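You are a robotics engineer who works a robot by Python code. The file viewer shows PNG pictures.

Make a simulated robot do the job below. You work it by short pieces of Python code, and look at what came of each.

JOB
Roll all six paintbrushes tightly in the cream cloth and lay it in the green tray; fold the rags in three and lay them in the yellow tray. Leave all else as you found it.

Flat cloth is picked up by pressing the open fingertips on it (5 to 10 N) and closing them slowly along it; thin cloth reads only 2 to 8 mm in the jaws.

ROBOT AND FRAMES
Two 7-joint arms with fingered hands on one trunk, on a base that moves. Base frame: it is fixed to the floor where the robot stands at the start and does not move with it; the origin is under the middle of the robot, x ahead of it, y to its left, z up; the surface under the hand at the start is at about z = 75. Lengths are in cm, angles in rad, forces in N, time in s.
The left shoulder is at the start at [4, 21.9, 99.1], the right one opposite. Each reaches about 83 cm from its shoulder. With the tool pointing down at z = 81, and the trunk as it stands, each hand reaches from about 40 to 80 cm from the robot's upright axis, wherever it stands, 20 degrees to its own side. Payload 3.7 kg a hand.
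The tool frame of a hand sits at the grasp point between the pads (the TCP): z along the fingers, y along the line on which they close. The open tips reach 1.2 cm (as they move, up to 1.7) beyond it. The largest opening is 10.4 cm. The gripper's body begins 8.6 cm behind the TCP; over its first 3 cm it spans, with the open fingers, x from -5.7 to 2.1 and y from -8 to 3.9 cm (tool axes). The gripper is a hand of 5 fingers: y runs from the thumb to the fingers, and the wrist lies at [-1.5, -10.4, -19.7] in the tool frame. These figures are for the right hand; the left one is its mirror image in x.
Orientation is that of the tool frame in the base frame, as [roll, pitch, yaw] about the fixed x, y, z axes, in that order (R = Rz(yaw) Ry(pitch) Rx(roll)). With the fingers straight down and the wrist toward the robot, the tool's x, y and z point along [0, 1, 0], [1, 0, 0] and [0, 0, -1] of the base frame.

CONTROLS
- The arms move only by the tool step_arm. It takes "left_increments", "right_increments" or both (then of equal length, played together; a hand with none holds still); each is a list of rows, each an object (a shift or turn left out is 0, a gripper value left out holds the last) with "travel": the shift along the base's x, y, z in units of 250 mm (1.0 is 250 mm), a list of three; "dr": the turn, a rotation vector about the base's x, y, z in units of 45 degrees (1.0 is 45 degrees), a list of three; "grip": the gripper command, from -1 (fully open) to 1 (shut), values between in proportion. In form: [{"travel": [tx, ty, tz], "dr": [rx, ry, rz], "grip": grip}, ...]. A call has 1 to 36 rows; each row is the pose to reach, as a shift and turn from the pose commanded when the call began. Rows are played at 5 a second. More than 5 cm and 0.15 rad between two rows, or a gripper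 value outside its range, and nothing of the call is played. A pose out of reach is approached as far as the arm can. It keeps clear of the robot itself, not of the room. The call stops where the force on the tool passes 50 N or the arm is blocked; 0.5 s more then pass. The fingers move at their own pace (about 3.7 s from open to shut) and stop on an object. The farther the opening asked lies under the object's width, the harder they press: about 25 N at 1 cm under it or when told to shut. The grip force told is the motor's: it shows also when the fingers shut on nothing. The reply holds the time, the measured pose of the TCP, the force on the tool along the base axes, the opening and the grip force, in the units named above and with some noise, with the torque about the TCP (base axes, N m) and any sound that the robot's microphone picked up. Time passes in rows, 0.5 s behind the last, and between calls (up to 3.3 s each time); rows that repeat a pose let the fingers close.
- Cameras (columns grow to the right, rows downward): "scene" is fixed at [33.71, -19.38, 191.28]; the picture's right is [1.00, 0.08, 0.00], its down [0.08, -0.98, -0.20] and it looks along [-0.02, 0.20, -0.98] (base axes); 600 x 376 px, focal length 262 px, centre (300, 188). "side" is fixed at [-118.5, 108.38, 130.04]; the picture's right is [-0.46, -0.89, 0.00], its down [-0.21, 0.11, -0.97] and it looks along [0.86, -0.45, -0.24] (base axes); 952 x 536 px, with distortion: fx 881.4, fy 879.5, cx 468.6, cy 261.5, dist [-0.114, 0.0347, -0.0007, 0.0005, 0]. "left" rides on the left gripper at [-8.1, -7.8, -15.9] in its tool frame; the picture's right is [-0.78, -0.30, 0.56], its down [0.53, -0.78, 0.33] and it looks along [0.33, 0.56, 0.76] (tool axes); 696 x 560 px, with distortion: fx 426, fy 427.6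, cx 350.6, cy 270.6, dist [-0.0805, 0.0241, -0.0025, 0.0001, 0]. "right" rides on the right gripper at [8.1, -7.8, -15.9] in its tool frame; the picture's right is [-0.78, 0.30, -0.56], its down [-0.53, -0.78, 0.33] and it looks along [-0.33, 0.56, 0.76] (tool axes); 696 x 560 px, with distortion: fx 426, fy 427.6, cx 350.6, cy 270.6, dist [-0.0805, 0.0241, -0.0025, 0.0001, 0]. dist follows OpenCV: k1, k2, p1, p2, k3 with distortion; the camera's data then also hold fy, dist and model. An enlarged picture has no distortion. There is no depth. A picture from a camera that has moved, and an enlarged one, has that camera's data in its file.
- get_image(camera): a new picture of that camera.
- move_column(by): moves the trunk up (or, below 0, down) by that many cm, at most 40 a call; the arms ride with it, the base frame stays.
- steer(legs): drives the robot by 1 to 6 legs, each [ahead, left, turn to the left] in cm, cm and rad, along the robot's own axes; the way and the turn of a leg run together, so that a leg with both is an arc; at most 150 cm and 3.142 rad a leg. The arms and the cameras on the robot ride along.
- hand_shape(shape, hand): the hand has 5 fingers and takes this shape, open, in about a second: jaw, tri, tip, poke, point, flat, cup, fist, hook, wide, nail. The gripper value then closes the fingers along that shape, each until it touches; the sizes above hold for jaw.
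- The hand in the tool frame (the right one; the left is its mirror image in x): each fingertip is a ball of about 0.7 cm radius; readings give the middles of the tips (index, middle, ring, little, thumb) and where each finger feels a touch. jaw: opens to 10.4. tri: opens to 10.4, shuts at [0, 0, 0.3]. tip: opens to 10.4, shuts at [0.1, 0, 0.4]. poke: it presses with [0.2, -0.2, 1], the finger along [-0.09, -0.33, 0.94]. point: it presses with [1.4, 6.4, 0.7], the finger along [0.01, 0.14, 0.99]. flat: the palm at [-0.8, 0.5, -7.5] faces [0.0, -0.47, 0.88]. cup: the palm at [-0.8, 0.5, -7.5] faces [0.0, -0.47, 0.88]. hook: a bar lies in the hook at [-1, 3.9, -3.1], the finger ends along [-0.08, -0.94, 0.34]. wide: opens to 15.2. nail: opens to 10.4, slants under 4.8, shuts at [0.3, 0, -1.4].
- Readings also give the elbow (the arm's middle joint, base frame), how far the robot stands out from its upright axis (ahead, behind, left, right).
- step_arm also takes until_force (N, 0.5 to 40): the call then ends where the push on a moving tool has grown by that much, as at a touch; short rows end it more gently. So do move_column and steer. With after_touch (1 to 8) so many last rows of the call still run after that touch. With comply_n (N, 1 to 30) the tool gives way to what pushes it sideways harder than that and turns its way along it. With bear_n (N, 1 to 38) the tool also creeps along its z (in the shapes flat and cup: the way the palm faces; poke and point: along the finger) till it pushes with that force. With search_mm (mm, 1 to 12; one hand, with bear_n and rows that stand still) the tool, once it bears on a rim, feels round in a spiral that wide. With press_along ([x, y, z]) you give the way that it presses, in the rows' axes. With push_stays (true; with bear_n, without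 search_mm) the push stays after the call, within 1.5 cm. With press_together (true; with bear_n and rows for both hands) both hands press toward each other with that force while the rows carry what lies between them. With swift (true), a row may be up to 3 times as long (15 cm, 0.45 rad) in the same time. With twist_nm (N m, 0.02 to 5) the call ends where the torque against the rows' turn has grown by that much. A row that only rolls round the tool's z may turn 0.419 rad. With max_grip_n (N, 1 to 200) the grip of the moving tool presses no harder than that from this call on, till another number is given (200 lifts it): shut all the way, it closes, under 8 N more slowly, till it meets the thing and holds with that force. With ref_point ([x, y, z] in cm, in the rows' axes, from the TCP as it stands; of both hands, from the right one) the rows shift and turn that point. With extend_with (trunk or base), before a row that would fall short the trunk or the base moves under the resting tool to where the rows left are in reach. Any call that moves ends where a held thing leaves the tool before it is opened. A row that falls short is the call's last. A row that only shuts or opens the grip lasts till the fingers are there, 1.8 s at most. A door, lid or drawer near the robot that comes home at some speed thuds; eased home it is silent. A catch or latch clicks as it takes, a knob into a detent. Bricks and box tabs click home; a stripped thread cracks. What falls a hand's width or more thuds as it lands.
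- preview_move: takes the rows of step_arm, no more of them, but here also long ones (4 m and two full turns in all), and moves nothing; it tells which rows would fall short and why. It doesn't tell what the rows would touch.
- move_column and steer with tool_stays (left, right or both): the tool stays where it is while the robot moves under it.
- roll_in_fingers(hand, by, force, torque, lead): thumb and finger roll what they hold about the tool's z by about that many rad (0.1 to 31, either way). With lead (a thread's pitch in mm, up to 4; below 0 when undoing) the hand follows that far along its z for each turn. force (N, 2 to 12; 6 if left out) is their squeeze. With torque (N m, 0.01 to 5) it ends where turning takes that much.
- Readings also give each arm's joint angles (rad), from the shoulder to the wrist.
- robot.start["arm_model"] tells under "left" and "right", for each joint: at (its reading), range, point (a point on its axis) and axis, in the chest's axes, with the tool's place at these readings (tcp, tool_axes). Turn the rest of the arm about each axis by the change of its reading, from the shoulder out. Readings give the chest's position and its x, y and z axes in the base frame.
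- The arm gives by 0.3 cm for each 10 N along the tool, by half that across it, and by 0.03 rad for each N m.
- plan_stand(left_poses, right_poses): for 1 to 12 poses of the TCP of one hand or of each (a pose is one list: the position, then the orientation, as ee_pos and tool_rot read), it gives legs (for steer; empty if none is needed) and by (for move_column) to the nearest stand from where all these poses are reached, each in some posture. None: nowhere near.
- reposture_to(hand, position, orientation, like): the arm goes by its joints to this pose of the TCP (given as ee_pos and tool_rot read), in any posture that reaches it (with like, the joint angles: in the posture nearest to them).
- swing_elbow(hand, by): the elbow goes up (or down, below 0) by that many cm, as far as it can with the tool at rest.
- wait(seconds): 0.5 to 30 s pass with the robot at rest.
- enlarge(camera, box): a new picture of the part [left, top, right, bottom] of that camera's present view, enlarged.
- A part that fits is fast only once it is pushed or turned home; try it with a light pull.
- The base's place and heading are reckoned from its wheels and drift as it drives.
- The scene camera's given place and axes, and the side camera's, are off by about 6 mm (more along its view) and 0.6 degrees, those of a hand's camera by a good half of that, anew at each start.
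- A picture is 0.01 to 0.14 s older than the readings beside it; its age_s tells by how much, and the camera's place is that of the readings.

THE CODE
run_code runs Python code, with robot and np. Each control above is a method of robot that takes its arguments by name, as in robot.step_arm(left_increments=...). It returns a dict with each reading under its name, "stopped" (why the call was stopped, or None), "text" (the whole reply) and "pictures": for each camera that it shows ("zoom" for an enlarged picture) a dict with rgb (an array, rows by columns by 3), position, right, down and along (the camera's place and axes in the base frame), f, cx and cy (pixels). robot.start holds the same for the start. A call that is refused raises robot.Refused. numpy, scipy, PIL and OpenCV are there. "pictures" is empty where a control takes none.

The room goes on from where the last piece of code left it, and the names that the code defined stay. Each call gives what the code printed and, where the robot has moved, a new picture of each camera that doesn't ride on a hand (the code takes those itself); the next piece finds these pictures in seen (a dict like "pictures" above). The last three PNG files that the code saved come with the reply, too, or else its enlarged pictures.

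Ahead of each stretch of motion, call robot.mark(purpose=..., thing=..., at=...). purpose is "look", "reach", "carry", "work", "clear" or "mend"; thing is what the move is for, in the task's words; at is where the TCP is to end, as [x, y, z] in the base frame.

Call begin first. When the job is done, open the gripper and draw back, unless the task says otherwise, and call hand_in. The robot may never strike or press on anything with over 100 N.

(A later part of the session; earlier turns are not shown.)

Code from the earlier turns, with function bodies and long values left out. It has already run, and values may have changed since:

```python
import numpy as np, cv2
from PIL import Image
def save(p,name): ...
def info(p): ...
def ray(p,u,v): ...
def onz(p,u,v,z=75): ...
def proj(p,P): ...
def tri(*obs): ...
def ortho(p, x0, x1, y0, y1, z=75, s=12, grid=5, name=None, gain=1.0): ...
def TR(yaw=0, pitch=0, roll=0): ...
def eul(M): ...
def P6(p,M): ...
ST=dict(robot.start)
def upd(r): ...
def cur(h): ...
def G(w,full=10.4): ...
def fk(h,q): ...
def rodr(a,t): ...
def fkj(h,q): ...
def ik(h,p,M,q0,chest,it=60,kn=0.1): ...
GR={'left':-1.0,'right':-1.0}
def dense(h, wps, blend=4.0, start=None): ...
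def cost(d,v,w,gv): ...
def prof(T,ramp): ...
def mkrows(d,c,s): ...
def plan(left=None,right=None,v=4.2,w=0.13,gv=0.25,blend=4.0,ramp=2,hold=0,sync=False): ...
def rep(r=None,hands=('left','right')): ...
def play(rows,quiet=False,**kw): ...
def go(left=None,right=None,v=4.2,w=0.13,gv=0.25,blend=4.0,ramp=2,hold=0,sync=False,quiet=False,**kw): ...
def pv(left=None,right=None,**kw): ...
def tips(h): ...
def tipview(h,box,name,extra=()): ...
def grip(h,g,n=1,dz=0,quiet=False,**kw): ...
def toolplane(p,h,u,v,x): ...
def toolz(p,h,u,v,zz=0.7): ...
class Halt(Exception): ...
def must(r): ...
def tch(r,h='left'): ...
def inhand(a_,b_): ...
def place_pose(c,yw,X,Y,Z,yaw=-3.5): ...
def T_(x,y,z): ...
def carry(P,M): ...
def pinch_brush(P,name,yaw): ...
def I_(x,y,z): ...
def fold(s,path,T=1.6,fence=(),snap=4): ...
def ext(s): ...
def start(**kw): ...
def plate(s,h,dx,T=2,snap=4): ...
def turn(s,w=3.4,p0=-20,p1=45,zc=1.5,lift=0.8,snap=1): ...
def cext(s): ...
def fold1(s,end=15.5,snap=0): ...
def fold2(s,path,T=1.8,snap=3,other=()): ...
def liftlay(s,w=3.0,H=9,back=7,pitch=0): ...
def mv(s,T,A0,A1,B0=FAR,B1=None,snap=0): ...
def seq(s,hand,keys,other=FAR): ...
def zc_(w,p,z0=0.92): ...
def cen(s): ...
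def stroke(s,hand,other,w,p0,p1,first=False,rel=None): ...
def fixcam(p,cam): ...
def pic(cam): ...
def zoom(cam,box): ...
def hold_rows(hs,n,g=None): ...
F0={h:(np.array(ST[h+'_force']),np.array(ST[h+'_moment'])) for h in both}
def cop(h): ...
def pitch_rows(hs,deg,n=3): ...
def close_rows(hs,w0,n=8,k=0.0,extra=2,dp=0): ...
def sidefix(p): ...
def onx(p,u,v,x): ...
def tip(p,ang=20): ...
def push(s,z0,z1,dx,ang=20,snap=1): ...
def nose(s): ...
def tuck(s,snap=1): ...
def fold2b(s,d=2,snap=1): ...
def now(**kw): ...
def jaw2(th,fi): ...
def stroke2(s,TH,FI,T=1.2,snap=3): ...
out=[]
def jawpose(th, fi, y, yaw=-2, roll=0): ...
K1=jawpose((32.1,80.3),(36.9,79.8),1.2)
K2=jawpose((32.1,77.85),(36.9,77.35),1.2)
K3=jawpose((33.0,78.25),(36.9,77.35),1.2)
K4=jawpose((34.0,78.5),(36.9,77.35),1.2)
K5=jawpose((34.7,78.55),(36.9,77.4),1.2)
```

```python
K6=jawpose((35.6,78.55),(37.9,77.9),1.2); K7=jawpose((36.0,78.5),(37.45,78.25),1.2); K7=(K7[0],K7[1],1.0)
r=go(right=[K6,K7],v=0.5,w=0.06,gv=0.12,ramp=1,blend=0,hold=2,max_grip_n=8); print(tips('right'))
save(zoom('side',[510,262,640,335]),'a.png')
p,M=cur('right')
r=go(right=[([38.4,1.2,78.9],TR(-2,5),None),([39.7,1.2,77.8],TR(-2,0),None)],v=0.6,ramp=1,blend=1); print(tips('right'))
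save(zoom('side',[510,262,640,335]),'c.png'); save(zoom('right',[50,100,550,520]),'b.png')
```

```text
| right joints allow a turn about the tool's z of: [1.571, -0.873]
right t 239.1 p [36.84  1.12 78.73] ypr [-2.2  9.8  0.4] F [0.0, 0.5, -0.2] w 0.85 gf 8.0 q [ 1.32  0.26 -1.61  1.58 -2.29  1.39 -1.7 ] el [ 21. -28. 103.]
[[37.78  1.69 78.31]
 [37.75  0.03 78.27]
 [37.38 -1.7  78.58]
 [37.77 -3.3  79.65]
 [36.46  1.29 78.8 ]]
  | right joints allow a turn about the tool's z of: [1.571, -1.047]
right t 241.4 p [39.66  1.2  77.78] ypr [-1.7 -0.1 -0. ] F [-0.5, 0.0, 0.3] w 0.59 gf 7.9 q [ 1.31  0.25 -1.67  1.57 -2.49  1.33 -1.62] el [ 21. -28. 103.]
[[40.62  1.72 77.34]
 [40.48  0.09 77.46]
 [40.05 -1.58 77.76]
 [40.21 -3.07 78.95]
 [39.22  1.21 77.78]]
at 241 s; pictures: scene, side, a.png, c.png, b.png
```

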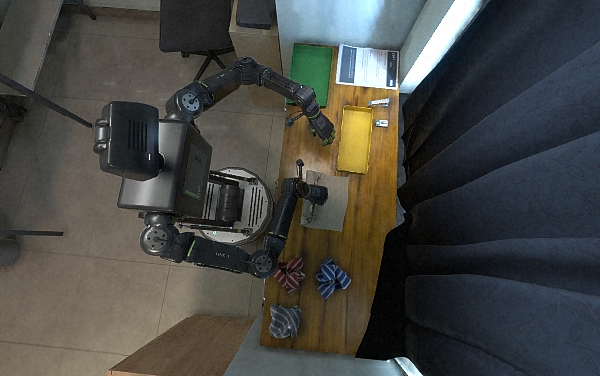

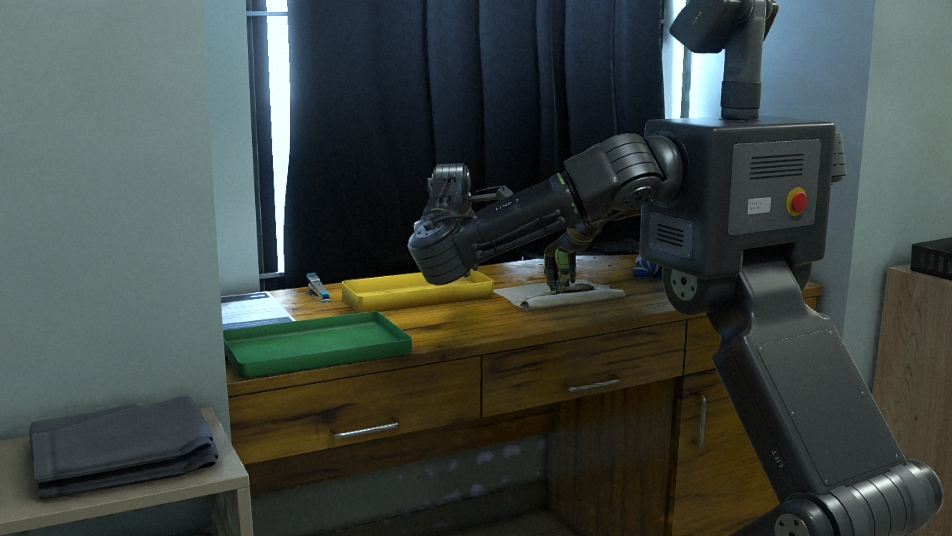

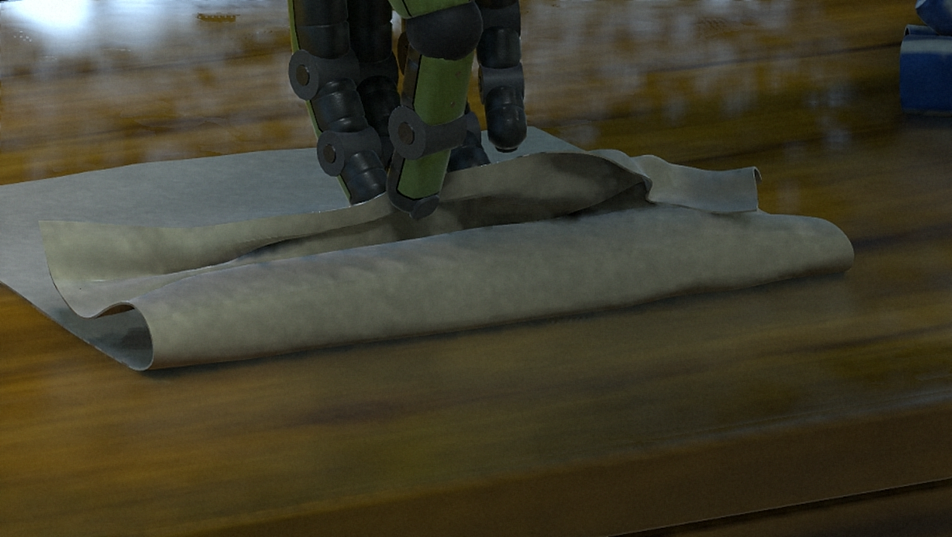

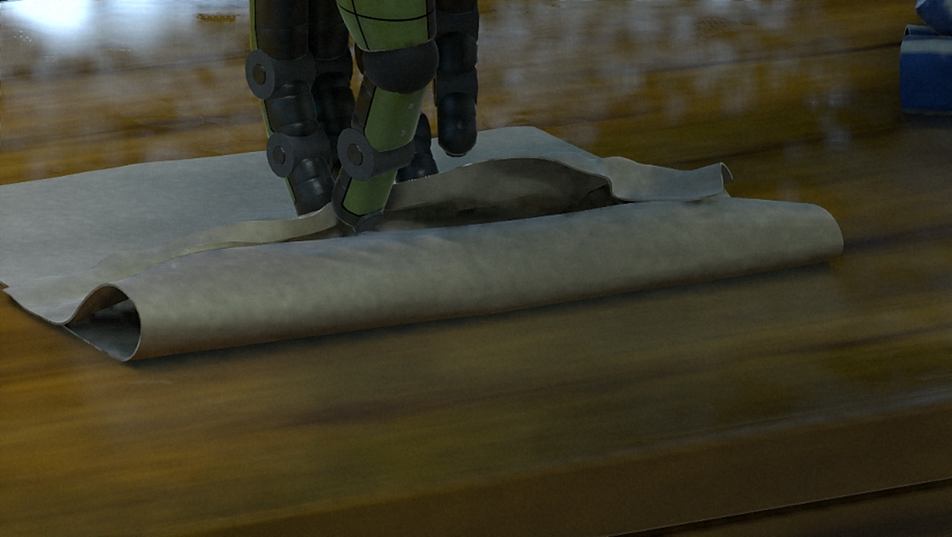

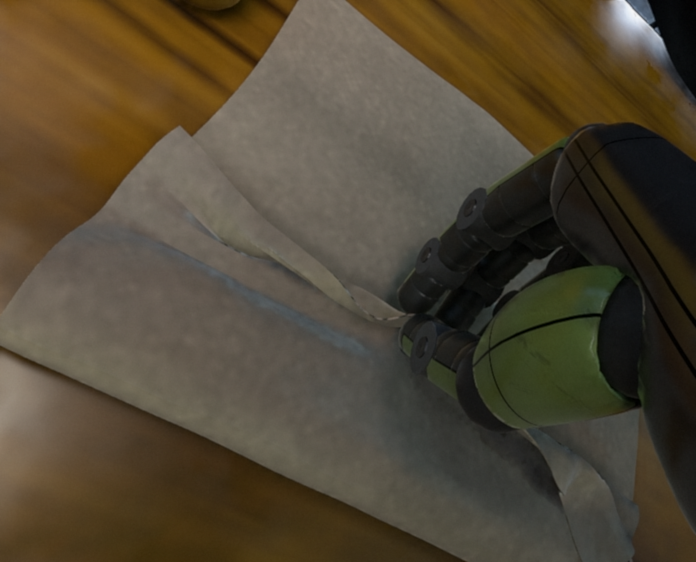

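```python
r=go(right=[([40.3,1.2,77.2],None,G(0.3)),([41.3,1.2,76.9],None,G(2.0))],v=0.5,gv=0.1,ramp=1,blend=0.5,quiet=True,max_grip_n=8)
K=jawpose((33.6,79.3),(40.2,80.8),-5.5)
r=go(right=[([41,0,80.5],None,G(3)),([37.5,-4.5,81.5],None,G(4.5)),K],v=2.2,ramp=1,blend=2); print(tips('right'))
save(zoom('side',[510,262,640,335]),'c.png'); Rp2=pic('right'); save(Rp2,'b.png'); ortho(Rp2,30,46,-15,15,z=77.0,s=30,grid=2,gain=1.6,name='a.png')
```

```text
| right joints allow a turn about the tool's z of: [5.585, -1.222]
right t 245.1 p [36.76 -5.53 80.4 ] ypr [ -2.2 -13.   -0.2] F [0.1, 0.0, 0.5] w 5.26 gf 0.1 q [ 1.31  0.48 -1.75  1.96 -2.78  1.45 -1.44] el [ 19. -35. 103.]
[[40.19 -5.03 80.84]
 [40.01 -6.82 80.76]
 [40.03 -8.51 81.19]
 [39.84 -9.96 82.37]
 [33.32 -5.43 79.34]]
at 245 s; pictures: scene, side, c.png, b.png, a.png
```

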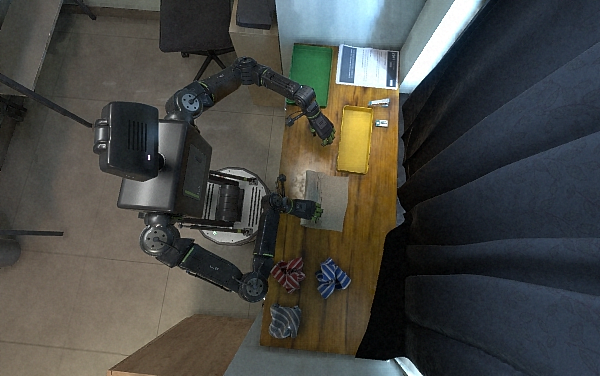

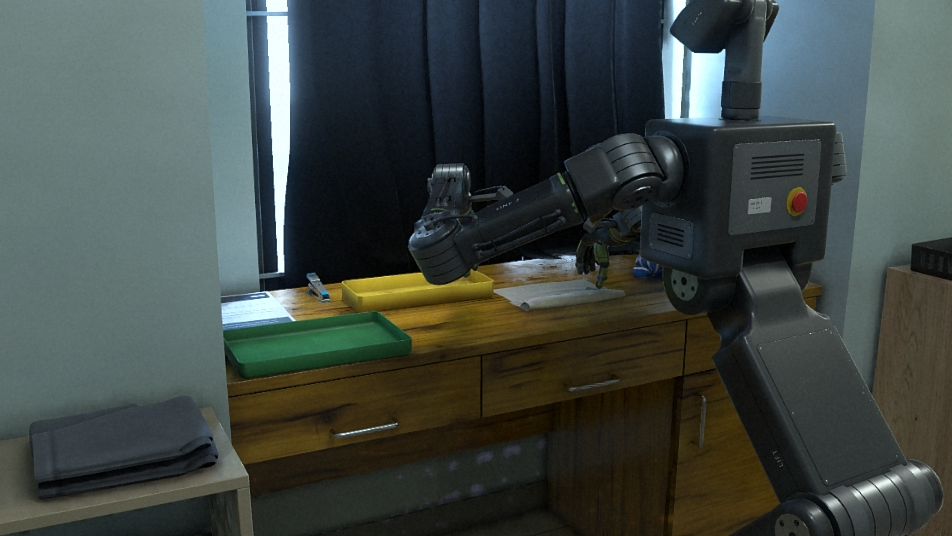

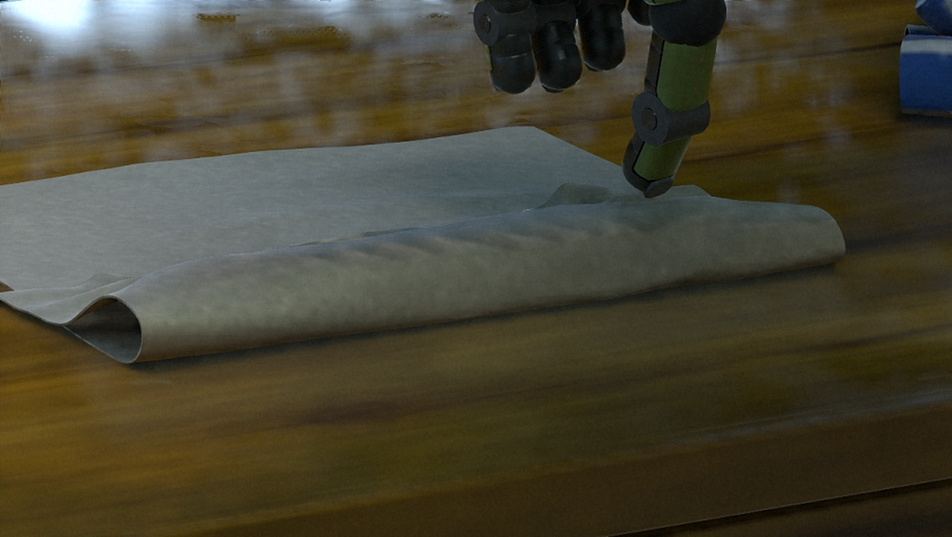

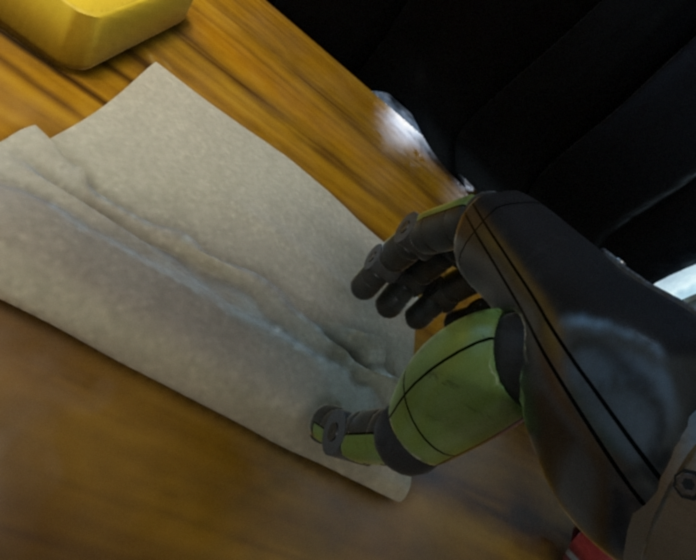

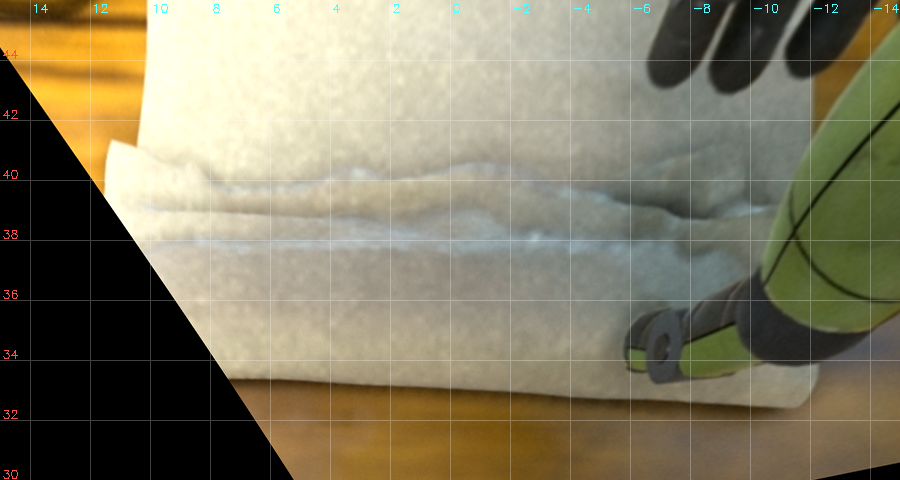

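```python
import inspect
p=zoom('scene',[285,168,355,238]); save(p,'a.png')
p2=zoom('side',[510,262,640,335]); save(p2,'b.png')
p3=pic('scene'); save(p3,'c.png')
```

```text
at 245 s; pictures: a.png, b.png, c.png
```

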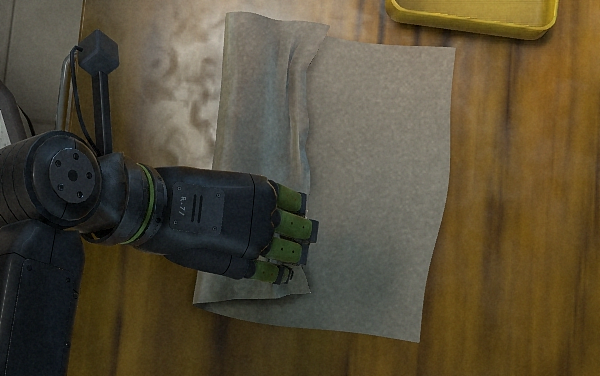

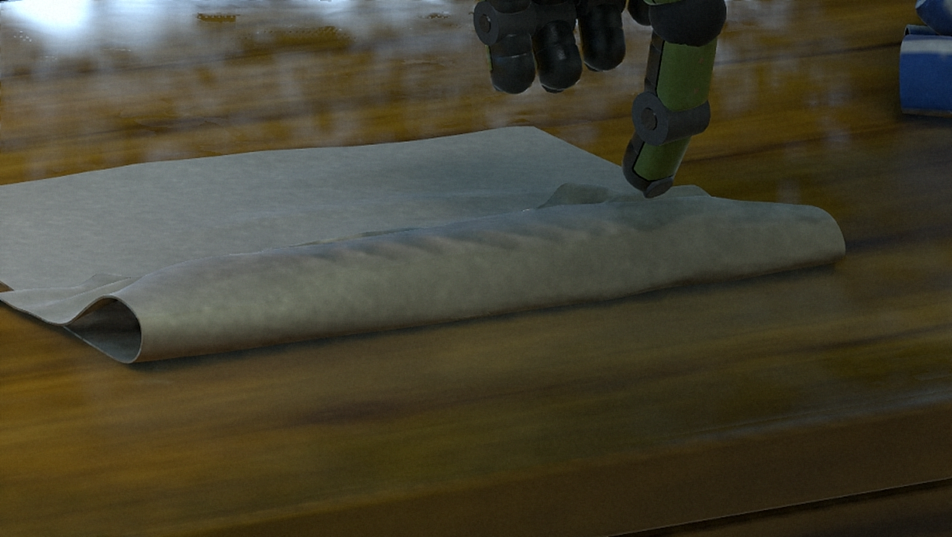

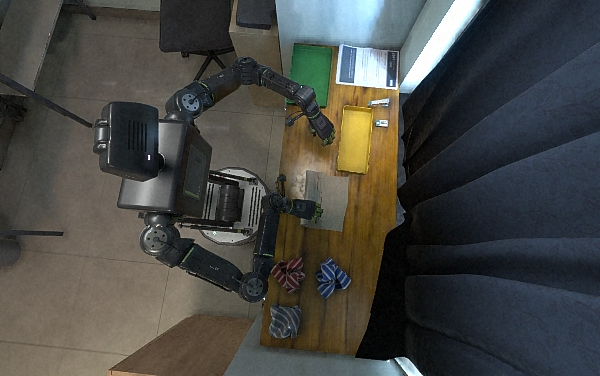

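```python
p=zoom('scene',[285,160,365,238])
ortho(p,28,60,-18,20,z=75,s=22,grid=2,name='a.png',gain=1.5)
pr=pic('right'); save(pr,'b.png')
pl=pic('left'); save(pl,'c.png')
print(cur('left'),cur('right'),GR)
print(tips('right').round(2)); print(tips('left').round(2))
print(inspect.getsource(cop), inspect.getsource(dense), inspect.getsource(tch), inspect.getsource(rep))
```

```text
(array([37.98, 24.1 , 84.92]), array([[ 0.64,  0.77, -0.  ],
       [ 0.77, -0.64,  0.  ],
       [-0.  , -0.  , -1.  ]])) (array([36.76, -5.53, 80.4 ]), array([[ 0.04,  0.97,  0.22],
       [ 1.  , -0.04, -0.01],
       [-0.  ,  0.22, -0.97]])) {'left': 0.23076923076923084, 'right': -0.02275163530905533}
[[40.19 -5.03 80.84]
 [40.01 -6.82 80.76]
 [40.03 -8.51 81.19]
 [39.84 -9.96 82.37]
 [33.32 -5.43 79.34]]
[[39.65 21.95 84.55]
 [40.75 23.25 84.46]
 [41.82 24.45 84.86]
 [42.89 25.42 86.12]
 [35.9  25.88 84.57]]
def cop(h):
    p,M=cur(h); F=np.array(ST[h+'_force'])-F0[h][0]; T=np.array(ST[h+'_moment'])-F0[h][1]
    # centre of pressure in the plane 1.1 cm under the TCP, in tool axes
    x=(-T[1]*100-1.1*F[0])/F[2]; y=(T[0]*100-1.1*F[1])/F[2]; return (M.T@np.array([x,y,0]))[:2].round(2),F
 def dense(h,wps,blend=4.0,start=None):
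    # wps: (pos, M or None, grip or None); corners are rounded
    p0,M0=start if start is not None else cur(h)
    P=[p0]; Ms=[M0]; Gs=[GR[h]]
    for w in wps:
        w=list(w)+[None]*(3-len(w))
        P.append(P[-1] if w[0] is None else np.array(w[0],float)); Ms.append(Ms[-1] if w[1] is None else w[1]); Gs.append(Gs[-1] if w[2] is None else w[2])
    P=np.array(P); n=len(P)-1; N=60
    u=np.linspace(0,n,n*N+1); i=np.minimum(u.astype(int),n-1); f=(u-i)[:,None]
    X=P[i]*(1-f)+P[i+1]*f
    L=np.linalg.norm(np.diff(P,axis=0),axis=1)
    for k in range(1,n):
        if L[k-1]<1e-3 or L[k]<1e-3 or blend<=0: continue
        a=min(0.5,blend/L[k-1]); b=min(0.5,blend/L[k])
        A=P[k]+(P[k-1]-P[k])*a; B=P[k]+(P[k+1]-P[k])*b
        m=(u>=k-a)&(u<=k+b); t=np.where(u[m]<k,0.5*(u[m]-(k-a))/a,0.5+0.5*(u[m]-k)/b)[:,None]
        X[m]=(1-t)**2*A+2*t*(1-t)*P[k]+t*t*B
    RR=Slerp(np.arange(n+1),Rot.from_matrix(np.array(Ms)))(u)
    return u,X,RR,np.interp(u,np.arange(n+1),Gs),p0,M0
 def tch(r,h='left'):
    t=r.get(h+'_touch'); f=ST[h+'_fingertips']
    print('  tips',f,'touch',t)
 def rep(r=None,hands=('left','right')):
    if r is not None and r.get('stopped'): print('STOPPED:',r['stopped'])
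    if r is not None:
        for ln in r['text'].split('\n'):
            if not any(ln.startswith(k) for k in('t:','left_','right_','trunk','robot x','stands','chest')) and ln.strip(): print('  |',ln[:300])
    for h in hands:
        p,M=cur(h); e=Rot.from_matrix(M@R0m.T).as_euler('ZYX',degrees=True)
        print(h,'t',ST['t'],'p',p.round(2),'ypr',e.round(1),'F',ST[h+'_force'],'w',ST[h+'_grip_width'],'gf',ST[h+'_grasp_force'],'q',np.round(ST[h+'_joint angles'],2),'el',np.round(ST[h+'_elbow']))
at 245 s; pictures: a.png, b.png, c.png
```

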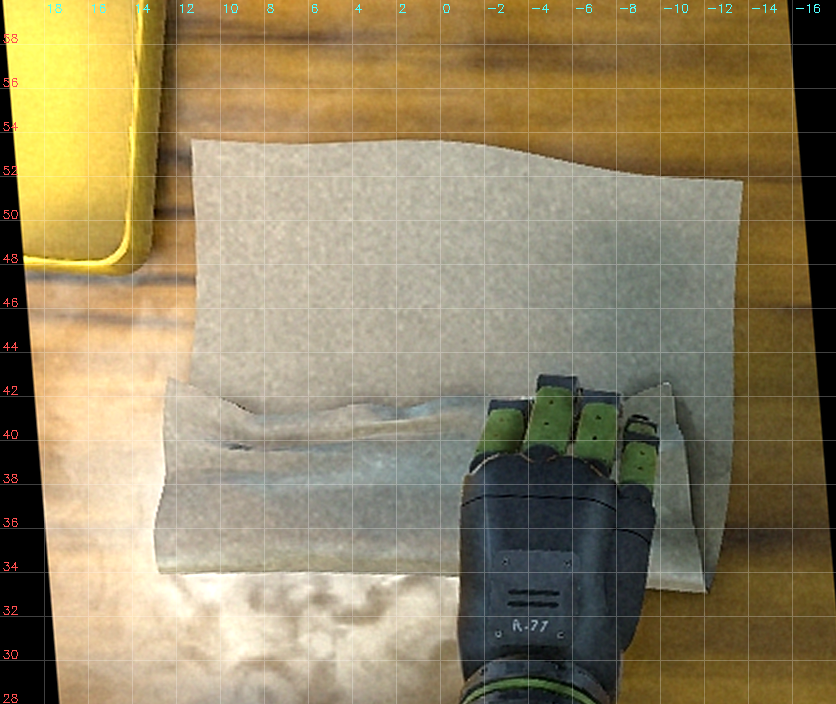

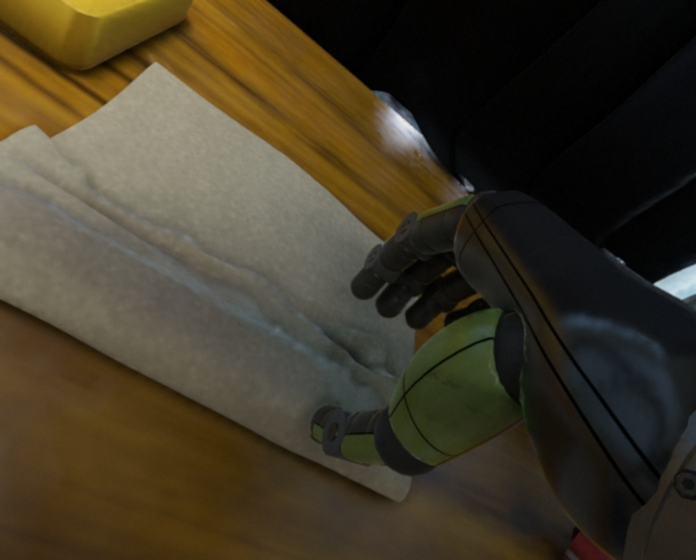

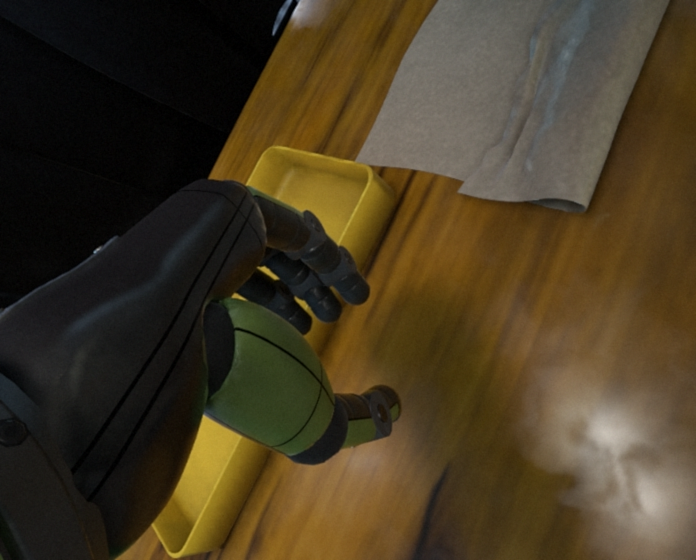

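```python
ortho(pr,28,60,-18,20,z=75.1,s=22,grid=2,name='a.png',gain=1.5)
ortho(pl,28,60,-18,20,z=74.8,s=22,grid=2,name='b.png',gain=1.5)
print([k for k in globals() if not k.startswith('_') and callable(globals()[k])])
```

```text
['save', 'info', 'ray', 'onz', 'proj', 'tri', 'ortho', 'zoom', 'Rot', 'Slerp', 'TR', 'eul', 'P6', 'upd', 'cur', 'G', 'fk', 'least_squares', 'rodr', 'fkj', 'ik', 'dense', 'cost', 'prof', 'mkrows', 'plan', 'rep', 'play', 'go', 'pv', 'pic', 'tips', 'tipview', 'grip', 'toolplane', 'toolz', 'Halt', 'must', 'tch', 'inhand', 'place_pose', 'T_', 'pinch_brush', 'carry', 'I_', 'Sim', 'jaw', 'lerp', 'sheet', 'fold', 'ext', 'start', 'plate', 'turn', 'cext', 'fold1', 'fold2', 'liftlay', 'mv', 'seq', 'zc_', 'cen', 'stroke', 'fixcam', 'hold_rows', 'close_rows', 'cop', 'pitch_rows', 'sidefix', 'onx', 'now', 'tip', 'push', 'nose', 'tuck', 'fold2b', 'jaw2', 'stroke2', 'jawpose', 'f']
at 245 s; pictures: a.png, b.png
```

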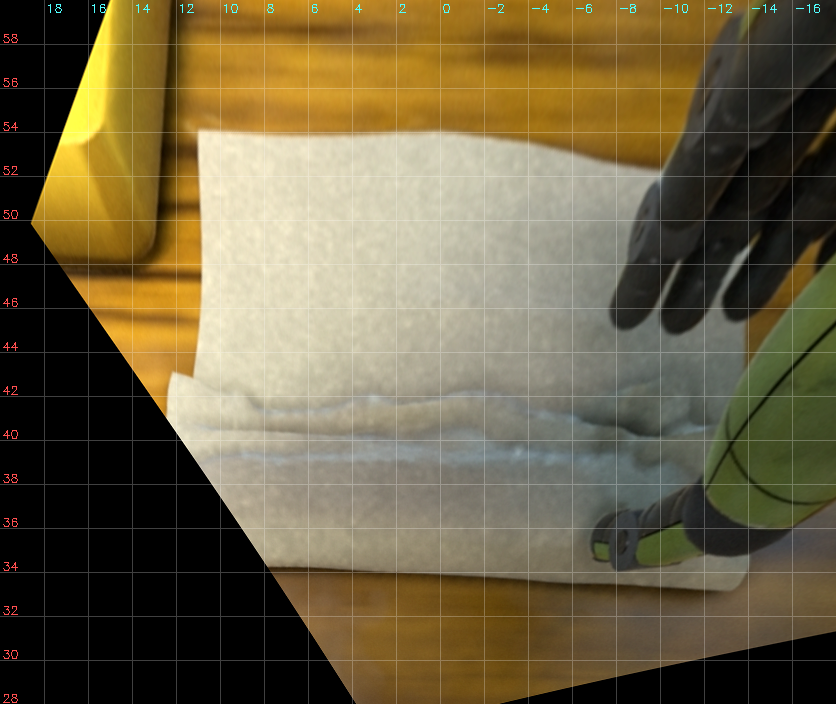

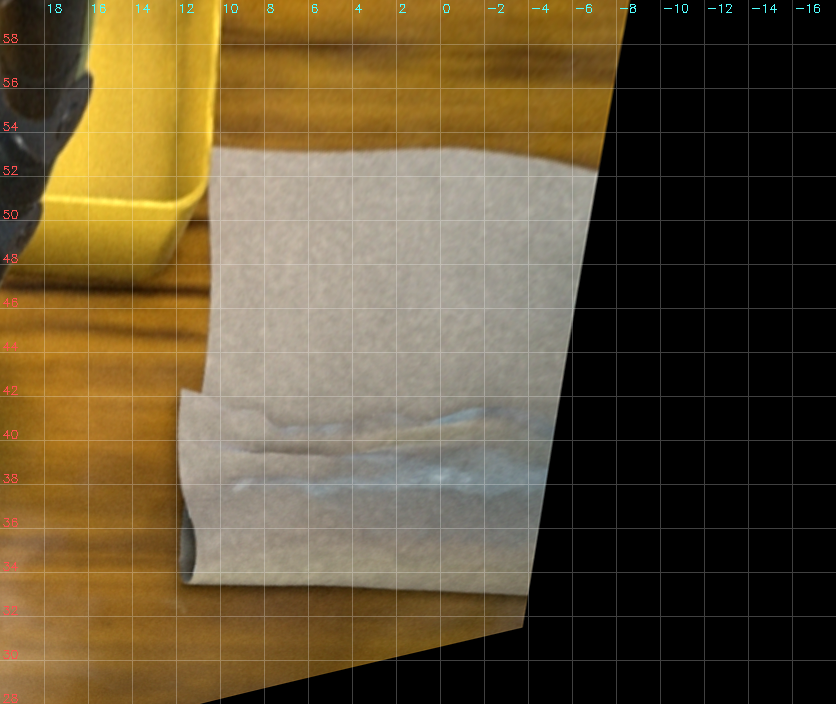

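```python
print(ST['right_fingertips'],ST['left_fingertips'])
ML=TR(-14,0.3,-2.5); MR=TR(14,0.3,2.5)
pL=np.array([49.75,7.5,77.0]); pR=np.array([49.0,-10.0,77.2])
pv(left=[((45,12,83),TR(-22,0,-2.5),G(4.6)),(pL+[0,0,2.5],ML,G(4.6)),(pL,ML,G(4.6))],right=[((41,-8,82),TR(8,-4,2),G(4.6)),(pR+[0,0,2.5],MR,G(4.6)),(pR,MR,G(4.6))])
for pit in (0,-15,-30):
  pv(left=[((45,12,83),TR(-22,0,-2.5),G(4.6)),(pL,ML,G(4.6)),((38,6.8,85),TR(-16,pit/2,-2.5),1),((31,6.8,78),TR(-16,pit,-2.5),1)],right=[((41,-8,82),TR(8,-4,2),G(4.6)),(pR,MR,G(4.6)),((37.5,-9.5,85),TR(16,pit/2,2.5),1),((30.3,-9.5,78),TR(16,pit,2.5),1)],sync=True)
```

```text
[[0.63, 3.42, 0.34], [-1.16, 3.3, 0.39], [-2.85, 3.47, 0.0], [-4.31, 3.61, -1.18], [-0.03, -3.59, 0.26]] [[-0.57, 2.66, 0.36], [1.13, 2.67, 0.45], [2.74, 2.72, 0.04], [4.17, 2.91, -1.22], [0.03, -2.74, 0.36]]
8 rows: every row is in reach
left fingertips at the last pose, as now bent (base frame): [[52.2, 6.2, 76.7], [52.6, 7.8, 76.6], [53.1, 9.5, 76.9], [53.6, 10.9, 78.1], [47.0, 8.1, 76.8]]
right fingertips at the last pose, as now bent (base frame): [[52.2, -8.5, 76.8], [52.5, -10.2, 76.7], [53.0, -11.8, 77.0], [53.6, -13.3, 78.2], [45.6, -10.8, 76.9]]
13 rows: every row is in reach
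left fingertips at the last pose, as now bent (base frame): [[33.4, 5.4, 77.7], [33.9, 7.0, 77.6], [34.4, 8.7, 77.9], [35.0, 10.0, 79.1], [28.3, 7.5, 77.7]]
right fingertips at the last pose, as now bent (base frame): [[33.4, -7.9, 77.6], [33.8, -9.6, 77.5], [34.4, -11.2, 77.8], [35.0, -12.6, 79.0], [27.0, -10.4, 77.7]]
13 rows: right hand would fall short: row 12, 13 (row 12: joint 5 at its end (1 is at the shoulder); short by 1.5 cm and 0.017 rad; another posture of the arm reaches the last pose; with extend_with the robot looks for a place from which the rows are in reach)
left fingertips at the last pose, as now bent (base frame): [[33.4, 5.4, 78.4], [33.9, 7.0, 78.3], [34.3, 8.7, 78.6], [34.6, 10.1, 79.8], [28.5, 7.5, 77.0]]
right fingertips at the last pose, as now bent (base frame): [[33.4, -7.9, 78.5], [33.8, -9.6, 78.4], [34.3, -11.2, 78.7], [34.6, -12.7, 79.9], [27.2, -10.4, 76.8]]
13 rows: right hand would fall short: row 11, 12, 13 (row 11: joint 5 at its end (1 is at the shoulder); short by 3.3 cm and 0.105 rad; another posture of the arm reaches the last pose; with extend_with the robot looks for a place from which the rows are in reach)
left fingertips at the last pose, as now bent (base frame): [[33.3, 5.5, 79.1], [33.8, 7.1, 79.0], [34.1, 8.8, 79.3], [34.1, 10.3, 80.4], [28.8, 7.4, 76.4]]
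right fingertips at the last pose, as now bent (base frame): [[33.2, -8.0, 79.4], [33.6, -9.6, 79.2], [34.0, -11.3, 79.6], [34.1, -12.9, 80.7], [27.6, -10.2, 76.0]]
at 245 s; pictures: scene, side
```

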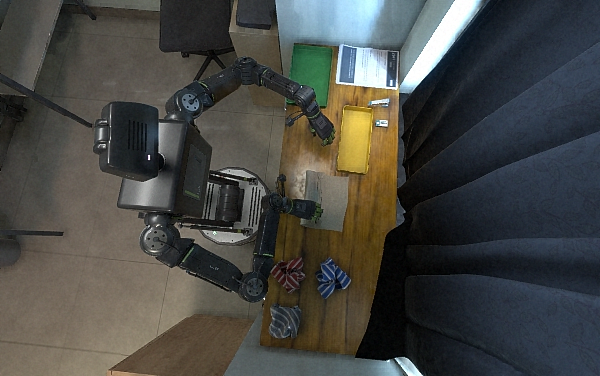

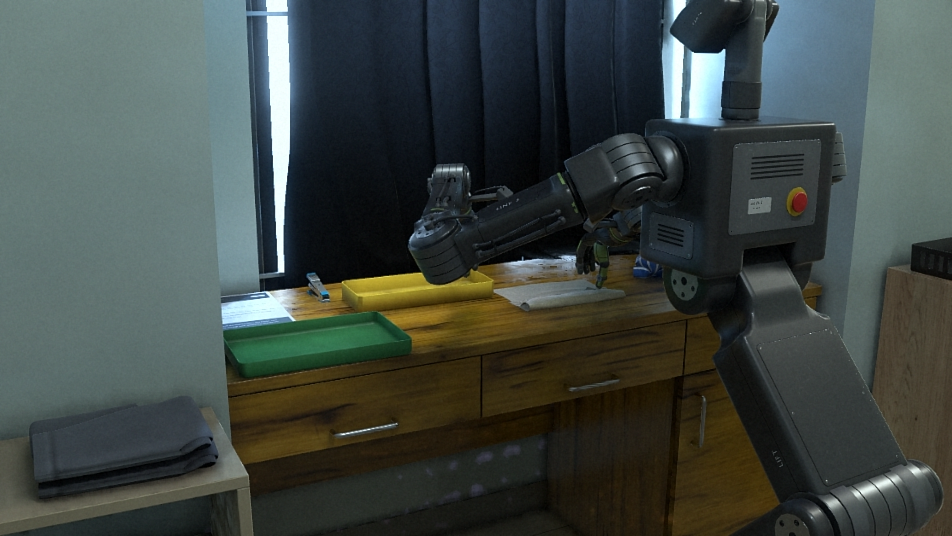

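```python
robot.mark(purpose='reach',thing='cream cloth (far edge)',at=[49.7,7.5,76.1])
pL=np.array([49.7,7.5,76.9]); pR=np.array([48.95,-10.0,77.1])
r=go(left=[((45,12.5,83),TR(-22,0,-2.5),G(4.6)),(pL+[0,0,2.8],ML,G(4.6)),(pL,ML,G(4.6))],right=[((41.5,-8,82.3),TR(8,-4,2),G(4.6)),(pR+[0,0,2.8],MR,G(4.6)),(pR,MR,G(4.6))],v=3.2,hold=2,blend=2.5)
must(r)
for h in('left','right'):
    F0[h]=(np.array(ST[h+'_force']),np.array(ST[h+'_moment'])); print(tips(h).round(2))
pr=pic('right'); pl=pic('left')
a=ortho(pr,40,58,-18,0,z=75.1,s=30,grid=2,gain=1.5); b=ortho(pl,40,58,-2,16,z=74.8,s=30,grid=2,gain=1.5)
Image.fromarray(np.hstack([b,a])).save('a.png'); Image.fromarray(np.hstack([pl['rgb'],pr['rgb']]).astype(np.uint8)).save('b.png')
```

```text
| left joints allow a turn about the tool's z of: [1.047, -1.396]
  | right joints allow a turn about the tool's z of: [1.571, -0.349]
left t 248.2 p [49.67  7.42 76.98] ypr [-14.    0.1  -2.6] F [0.1, 0.1, 0.1] w 4.55 gf 0.0 q [ 0.92  0.28 -0.89  1.24  0.58 -1.13  0.48] el [16. 29. 94.]
right t 248.2 p [ 49.02 -10.01  77.12] ypr [14.   0.3  2.6] F [-0.3, 0.3, 0.3] w 4.52 gf 0.1 q [ 1.38  0.47 -1.72  1.3  -2.14  0.78 -2.27] el [ 19. -35. 105.]
[[52.39  6.21 76.58]
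 [52.74  7.76 76.56]
 [53.25  9.45 76.82]
 [53.84 10.86 77.9 ]
 [46.63  8.18 76.65]]
[[ 51.81  -8.74  76.77]
 [ 52.2  -10.32  76.66]
 [ 52.61 -12.08  77.  ]
 [ 53.24 -13.39  78.18]
 [ 45.97 -10.77  76.8 ]]
at 248 s; pictures: scene, side, a.png, b.png
```

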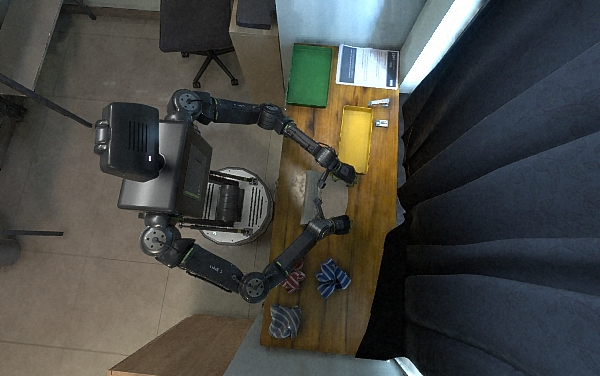

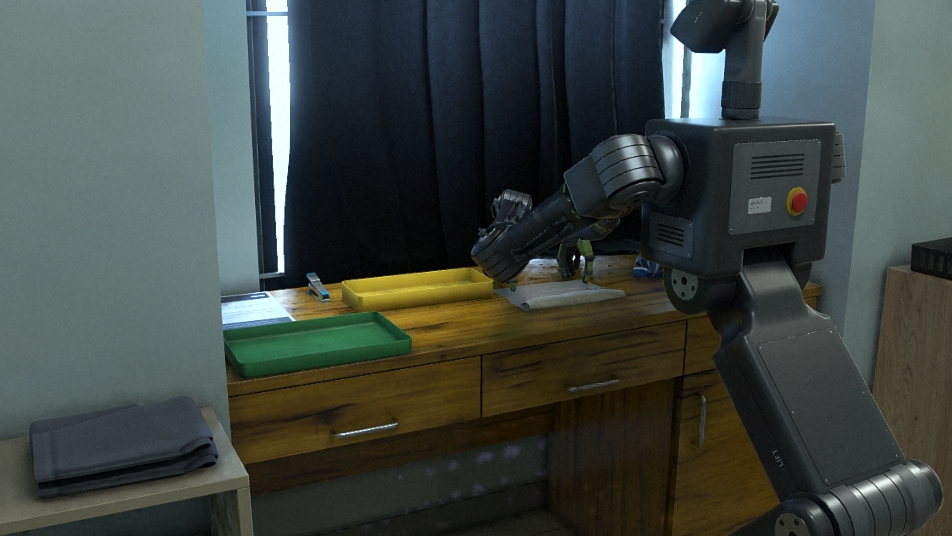

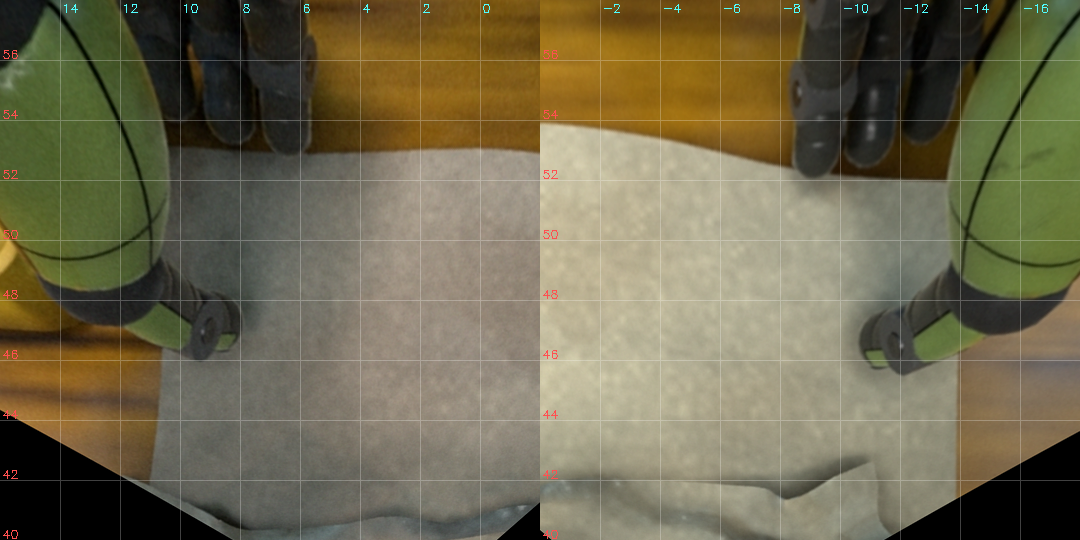

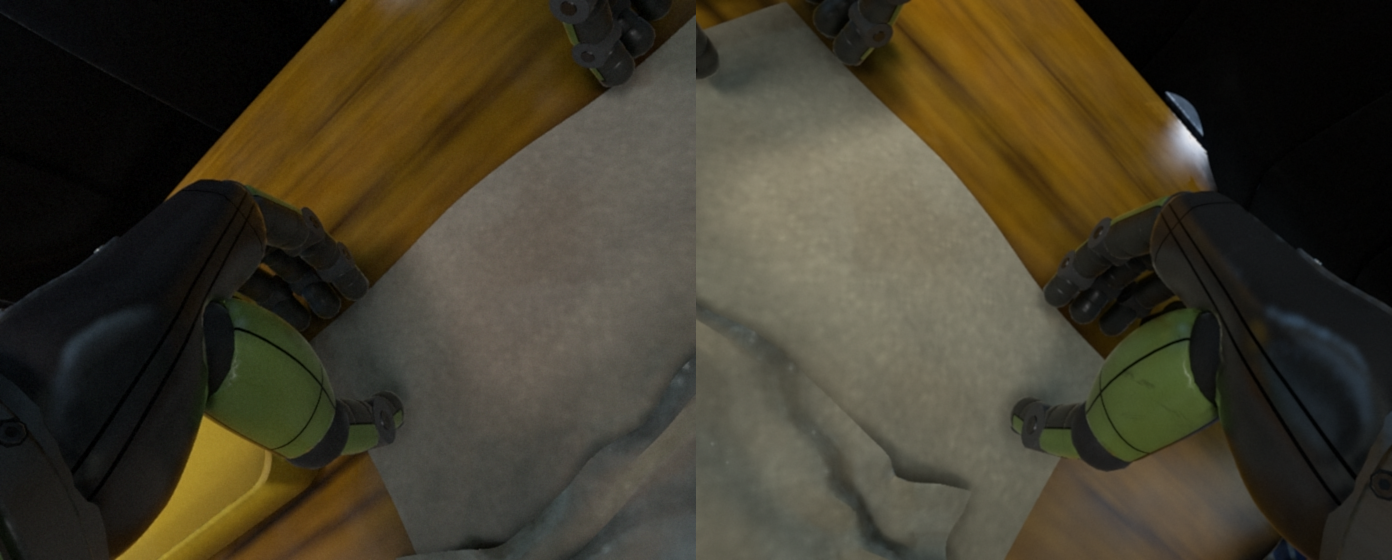

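```python
robot.mark(purpose='work',thing='cream cloth (pinch the far edge)',at=[49.5,7.45,75.9])
r=go(left=[((49.5,7.45,76.2),ML,G(4.6))],right=[((48.55,-9.95,76.35),MR,G(4.6))],v=0.6,ramp=1,quiet=True); must(r)
r=play(hold_rows(['left','right'],4),bear_n=7)
for h in('left','right'): print(h,cop(h)); tch(r,h); print(tips(h).round(2))
```

```text
| left joints allow a turn about the tool's z of: [1.047, -1.396]
  | right joints allow a turn about the tool's z of: [1.571, -0.349]
left t 250.4 p [49.63  7.43 75.91] ypr [-14.    0.1  -2.2] F [-0.2, 0.8, 6.4] w 4.61 gf 0.1 q [ 0.91  0.27 -0.89  1.21  0.57 -1.1   0.47] el [16. 29. 93.]
right t 250.4 p [48.62 -9.93 76.45] ypr [14.  -0.3  2.4] F [0.2, -0.6, 6.6] w 4.54 gf 0.1 q [ 1.36  0.47 -1.73  1.31 -2.18  0.77 -2.24] el [ 19. -35. 105.]
left (array([0.97, 1.78]), array([-0.3,  0.7,  6.3]))
  tips [[-0.5, 2.93, 0.42], [1.08, 2.81, 0.27], [2.84, 2.98, 0.03], [4.3, 3.21, -1.12], [0.02, -3.13, 0.33]] touch None
[[52.35  6.22 75.5 ]
 [52.61  7.79 75.59]
 [53.21  9.46 75.77]
 [53.79 10.87 76.86]
 [46.59  8.19 75.58]]
right (array([-0.79,  2.5 ]), array([ 0.5, -0.9,  6.3]))
  tips [[0.71, 2.98, 0.4], [-0.98, 2.88, 0.5], [-2.88, 2.98, -0.03], [-4.25, 3.27, -1.27], [-0.01, -3.14, 0.34]] touch [None, [-1.59, 2.85, 1.25], None, None, None]
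[[ 51.34  -8.51  76.1 ]
 [ 51.65 -10.16  75.93]
 [ 52.21 -12.    76.38]
 [ 52.83 -13.31  77.56]
 [ 45.57 -10.68  76.09]]
at 250 s; pictures: scene, side
```

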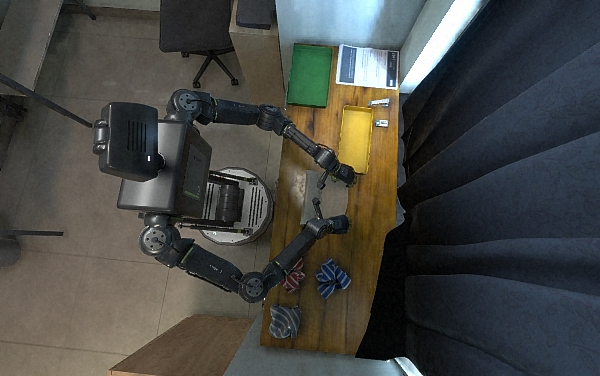

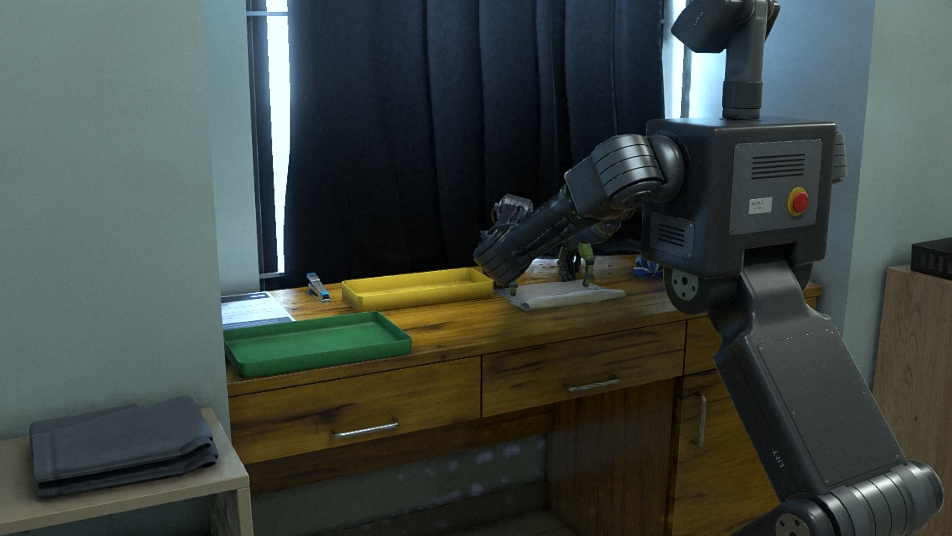

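```python
a=zoom('left',[240,220,440,440]); b=zoom('right',[290,220,490,440])
Image.fromarray(np.clip(np.hstack([a['rgb'],b['rgb']]).astype(float)*1.6,0,255).astype(np.uint8)).save('a.png')
```

```text
at 250 s; pictures: a.png
```

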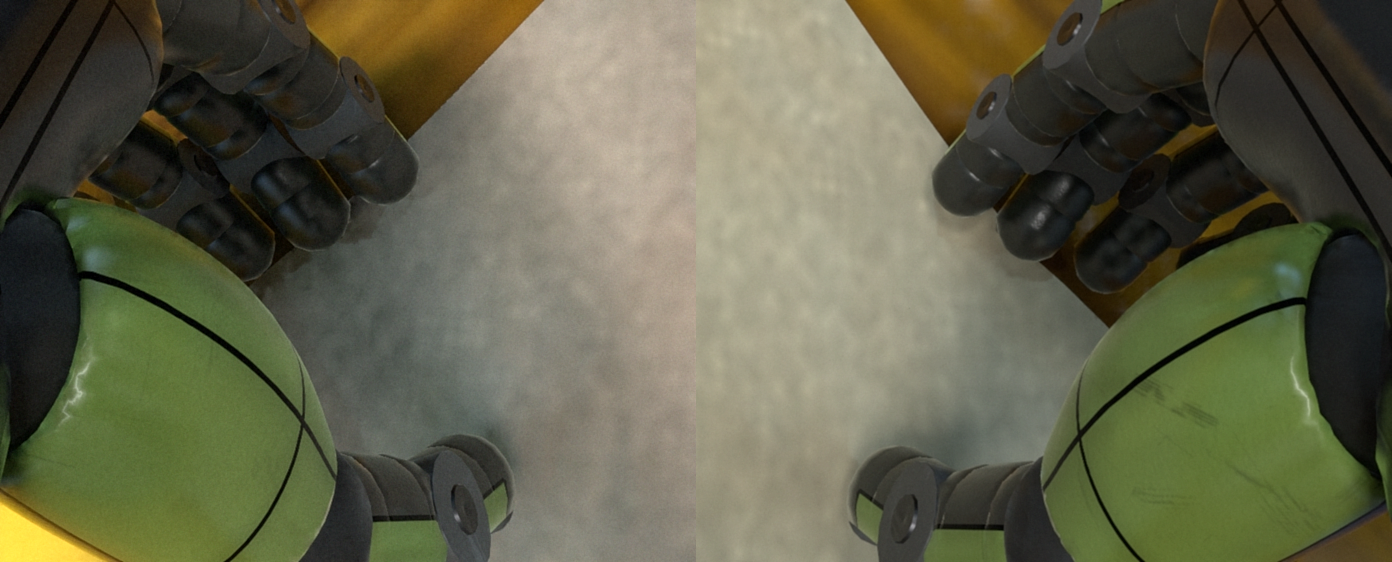

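```python
robot.mark(purpose='mend',thing='cream cloth (pinch the far edge)',at=[47.85,-9.95,76.3])
MR=TR(14,-0.6,1.0)
r=go(right=[((48.55,-9.95,76.9),MR,G(4.6)),((47.8,-9.95,76.9),MR,G(4.6)),((47.8,-9.95,76.35),MR,G(4.6))],v=0.6,ramp=1,blend=0.25,quiet=True); must(r)
robot.mark(purpose='work',thing='cream cloth (pinch the far edge)',at=[47.8,-9.95,76.3])
r=play(hold_rows(['left','right'],3),bear_n=7.5)
for h in('left','right'): print(h,cop(h)); tch(r,h); print(tips(h).round(2))
a=zoom('left',[240,220,440,440]); b=zoom('right',[290,220,490,440])
Image.fromarray(np.clip(np.hstack([a['rgb'],b['rgb']]).astype(float)*1.6,0,255).astype(np.uint8)).save('a.png')
```

```text
| left joints allow a turn about the tool's z of: [1.047, -1.396]
  | right joints allow a turn about the tool's z of: [1.745, -0.349]
left t 252.8 p [49.6   7.38 75.96] ypr [-14.   -0.   -2.2] F [-1.4, -0.3, 7.5] w 4.63 gf 0.1 q [ 0.91  0.27 -0.89  1.22  0.57 -1.1   0.47] el [16. 29. 93.]
right t 252.8 p [47.83 -9.8  76.4 ] ypr [14.  -0.5  0.9] F [1.4, 0.9, 7.5] w 4.57 gf 0.1 q [ 1.36  0.48 -1.74  1.35 -2.23  0.8  -2.19] el [ 19. -35. 105.]
left (array([1.55, 2.07]), array([-1.5, -0.4,  7.4]))
  tips [[-0.59, 3.0, 0.39], [1.1, 3.12, 0.39], [2.84, 2.98, 0.03], [4.3, 3.21, -1.12], [0.02, -3.13, 0.33]] touch None
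[[52.36  6.07 75.59]
 [52.89  7.68 75.53]
 [53.18  9.41 75.82]
 [53.77 10.81 76.91]
 [46.57  8.15 75.63]]
right (array([-0.13,  0.7 ]), array([1.7, 0.6, 7.2]))
  tips [[0.59, 3.03, 0.39], [-1.09, 2.87, 0.38], [-2.88, 2.98, -0.03], [-4.25, 3.27, -1.27], [-0.01, -3.14, 0.34]] touch None
[[ 50.63  -8.49  76.05]
 [ 50.88 -10.16  76.03]
 [ 51.42 -11.87  76.41]
 [ 52.02 -13.16  77.63]
 [ 44.79 -10.56  76.03]]
at 253 s; pictures: scene, side, a.png
```

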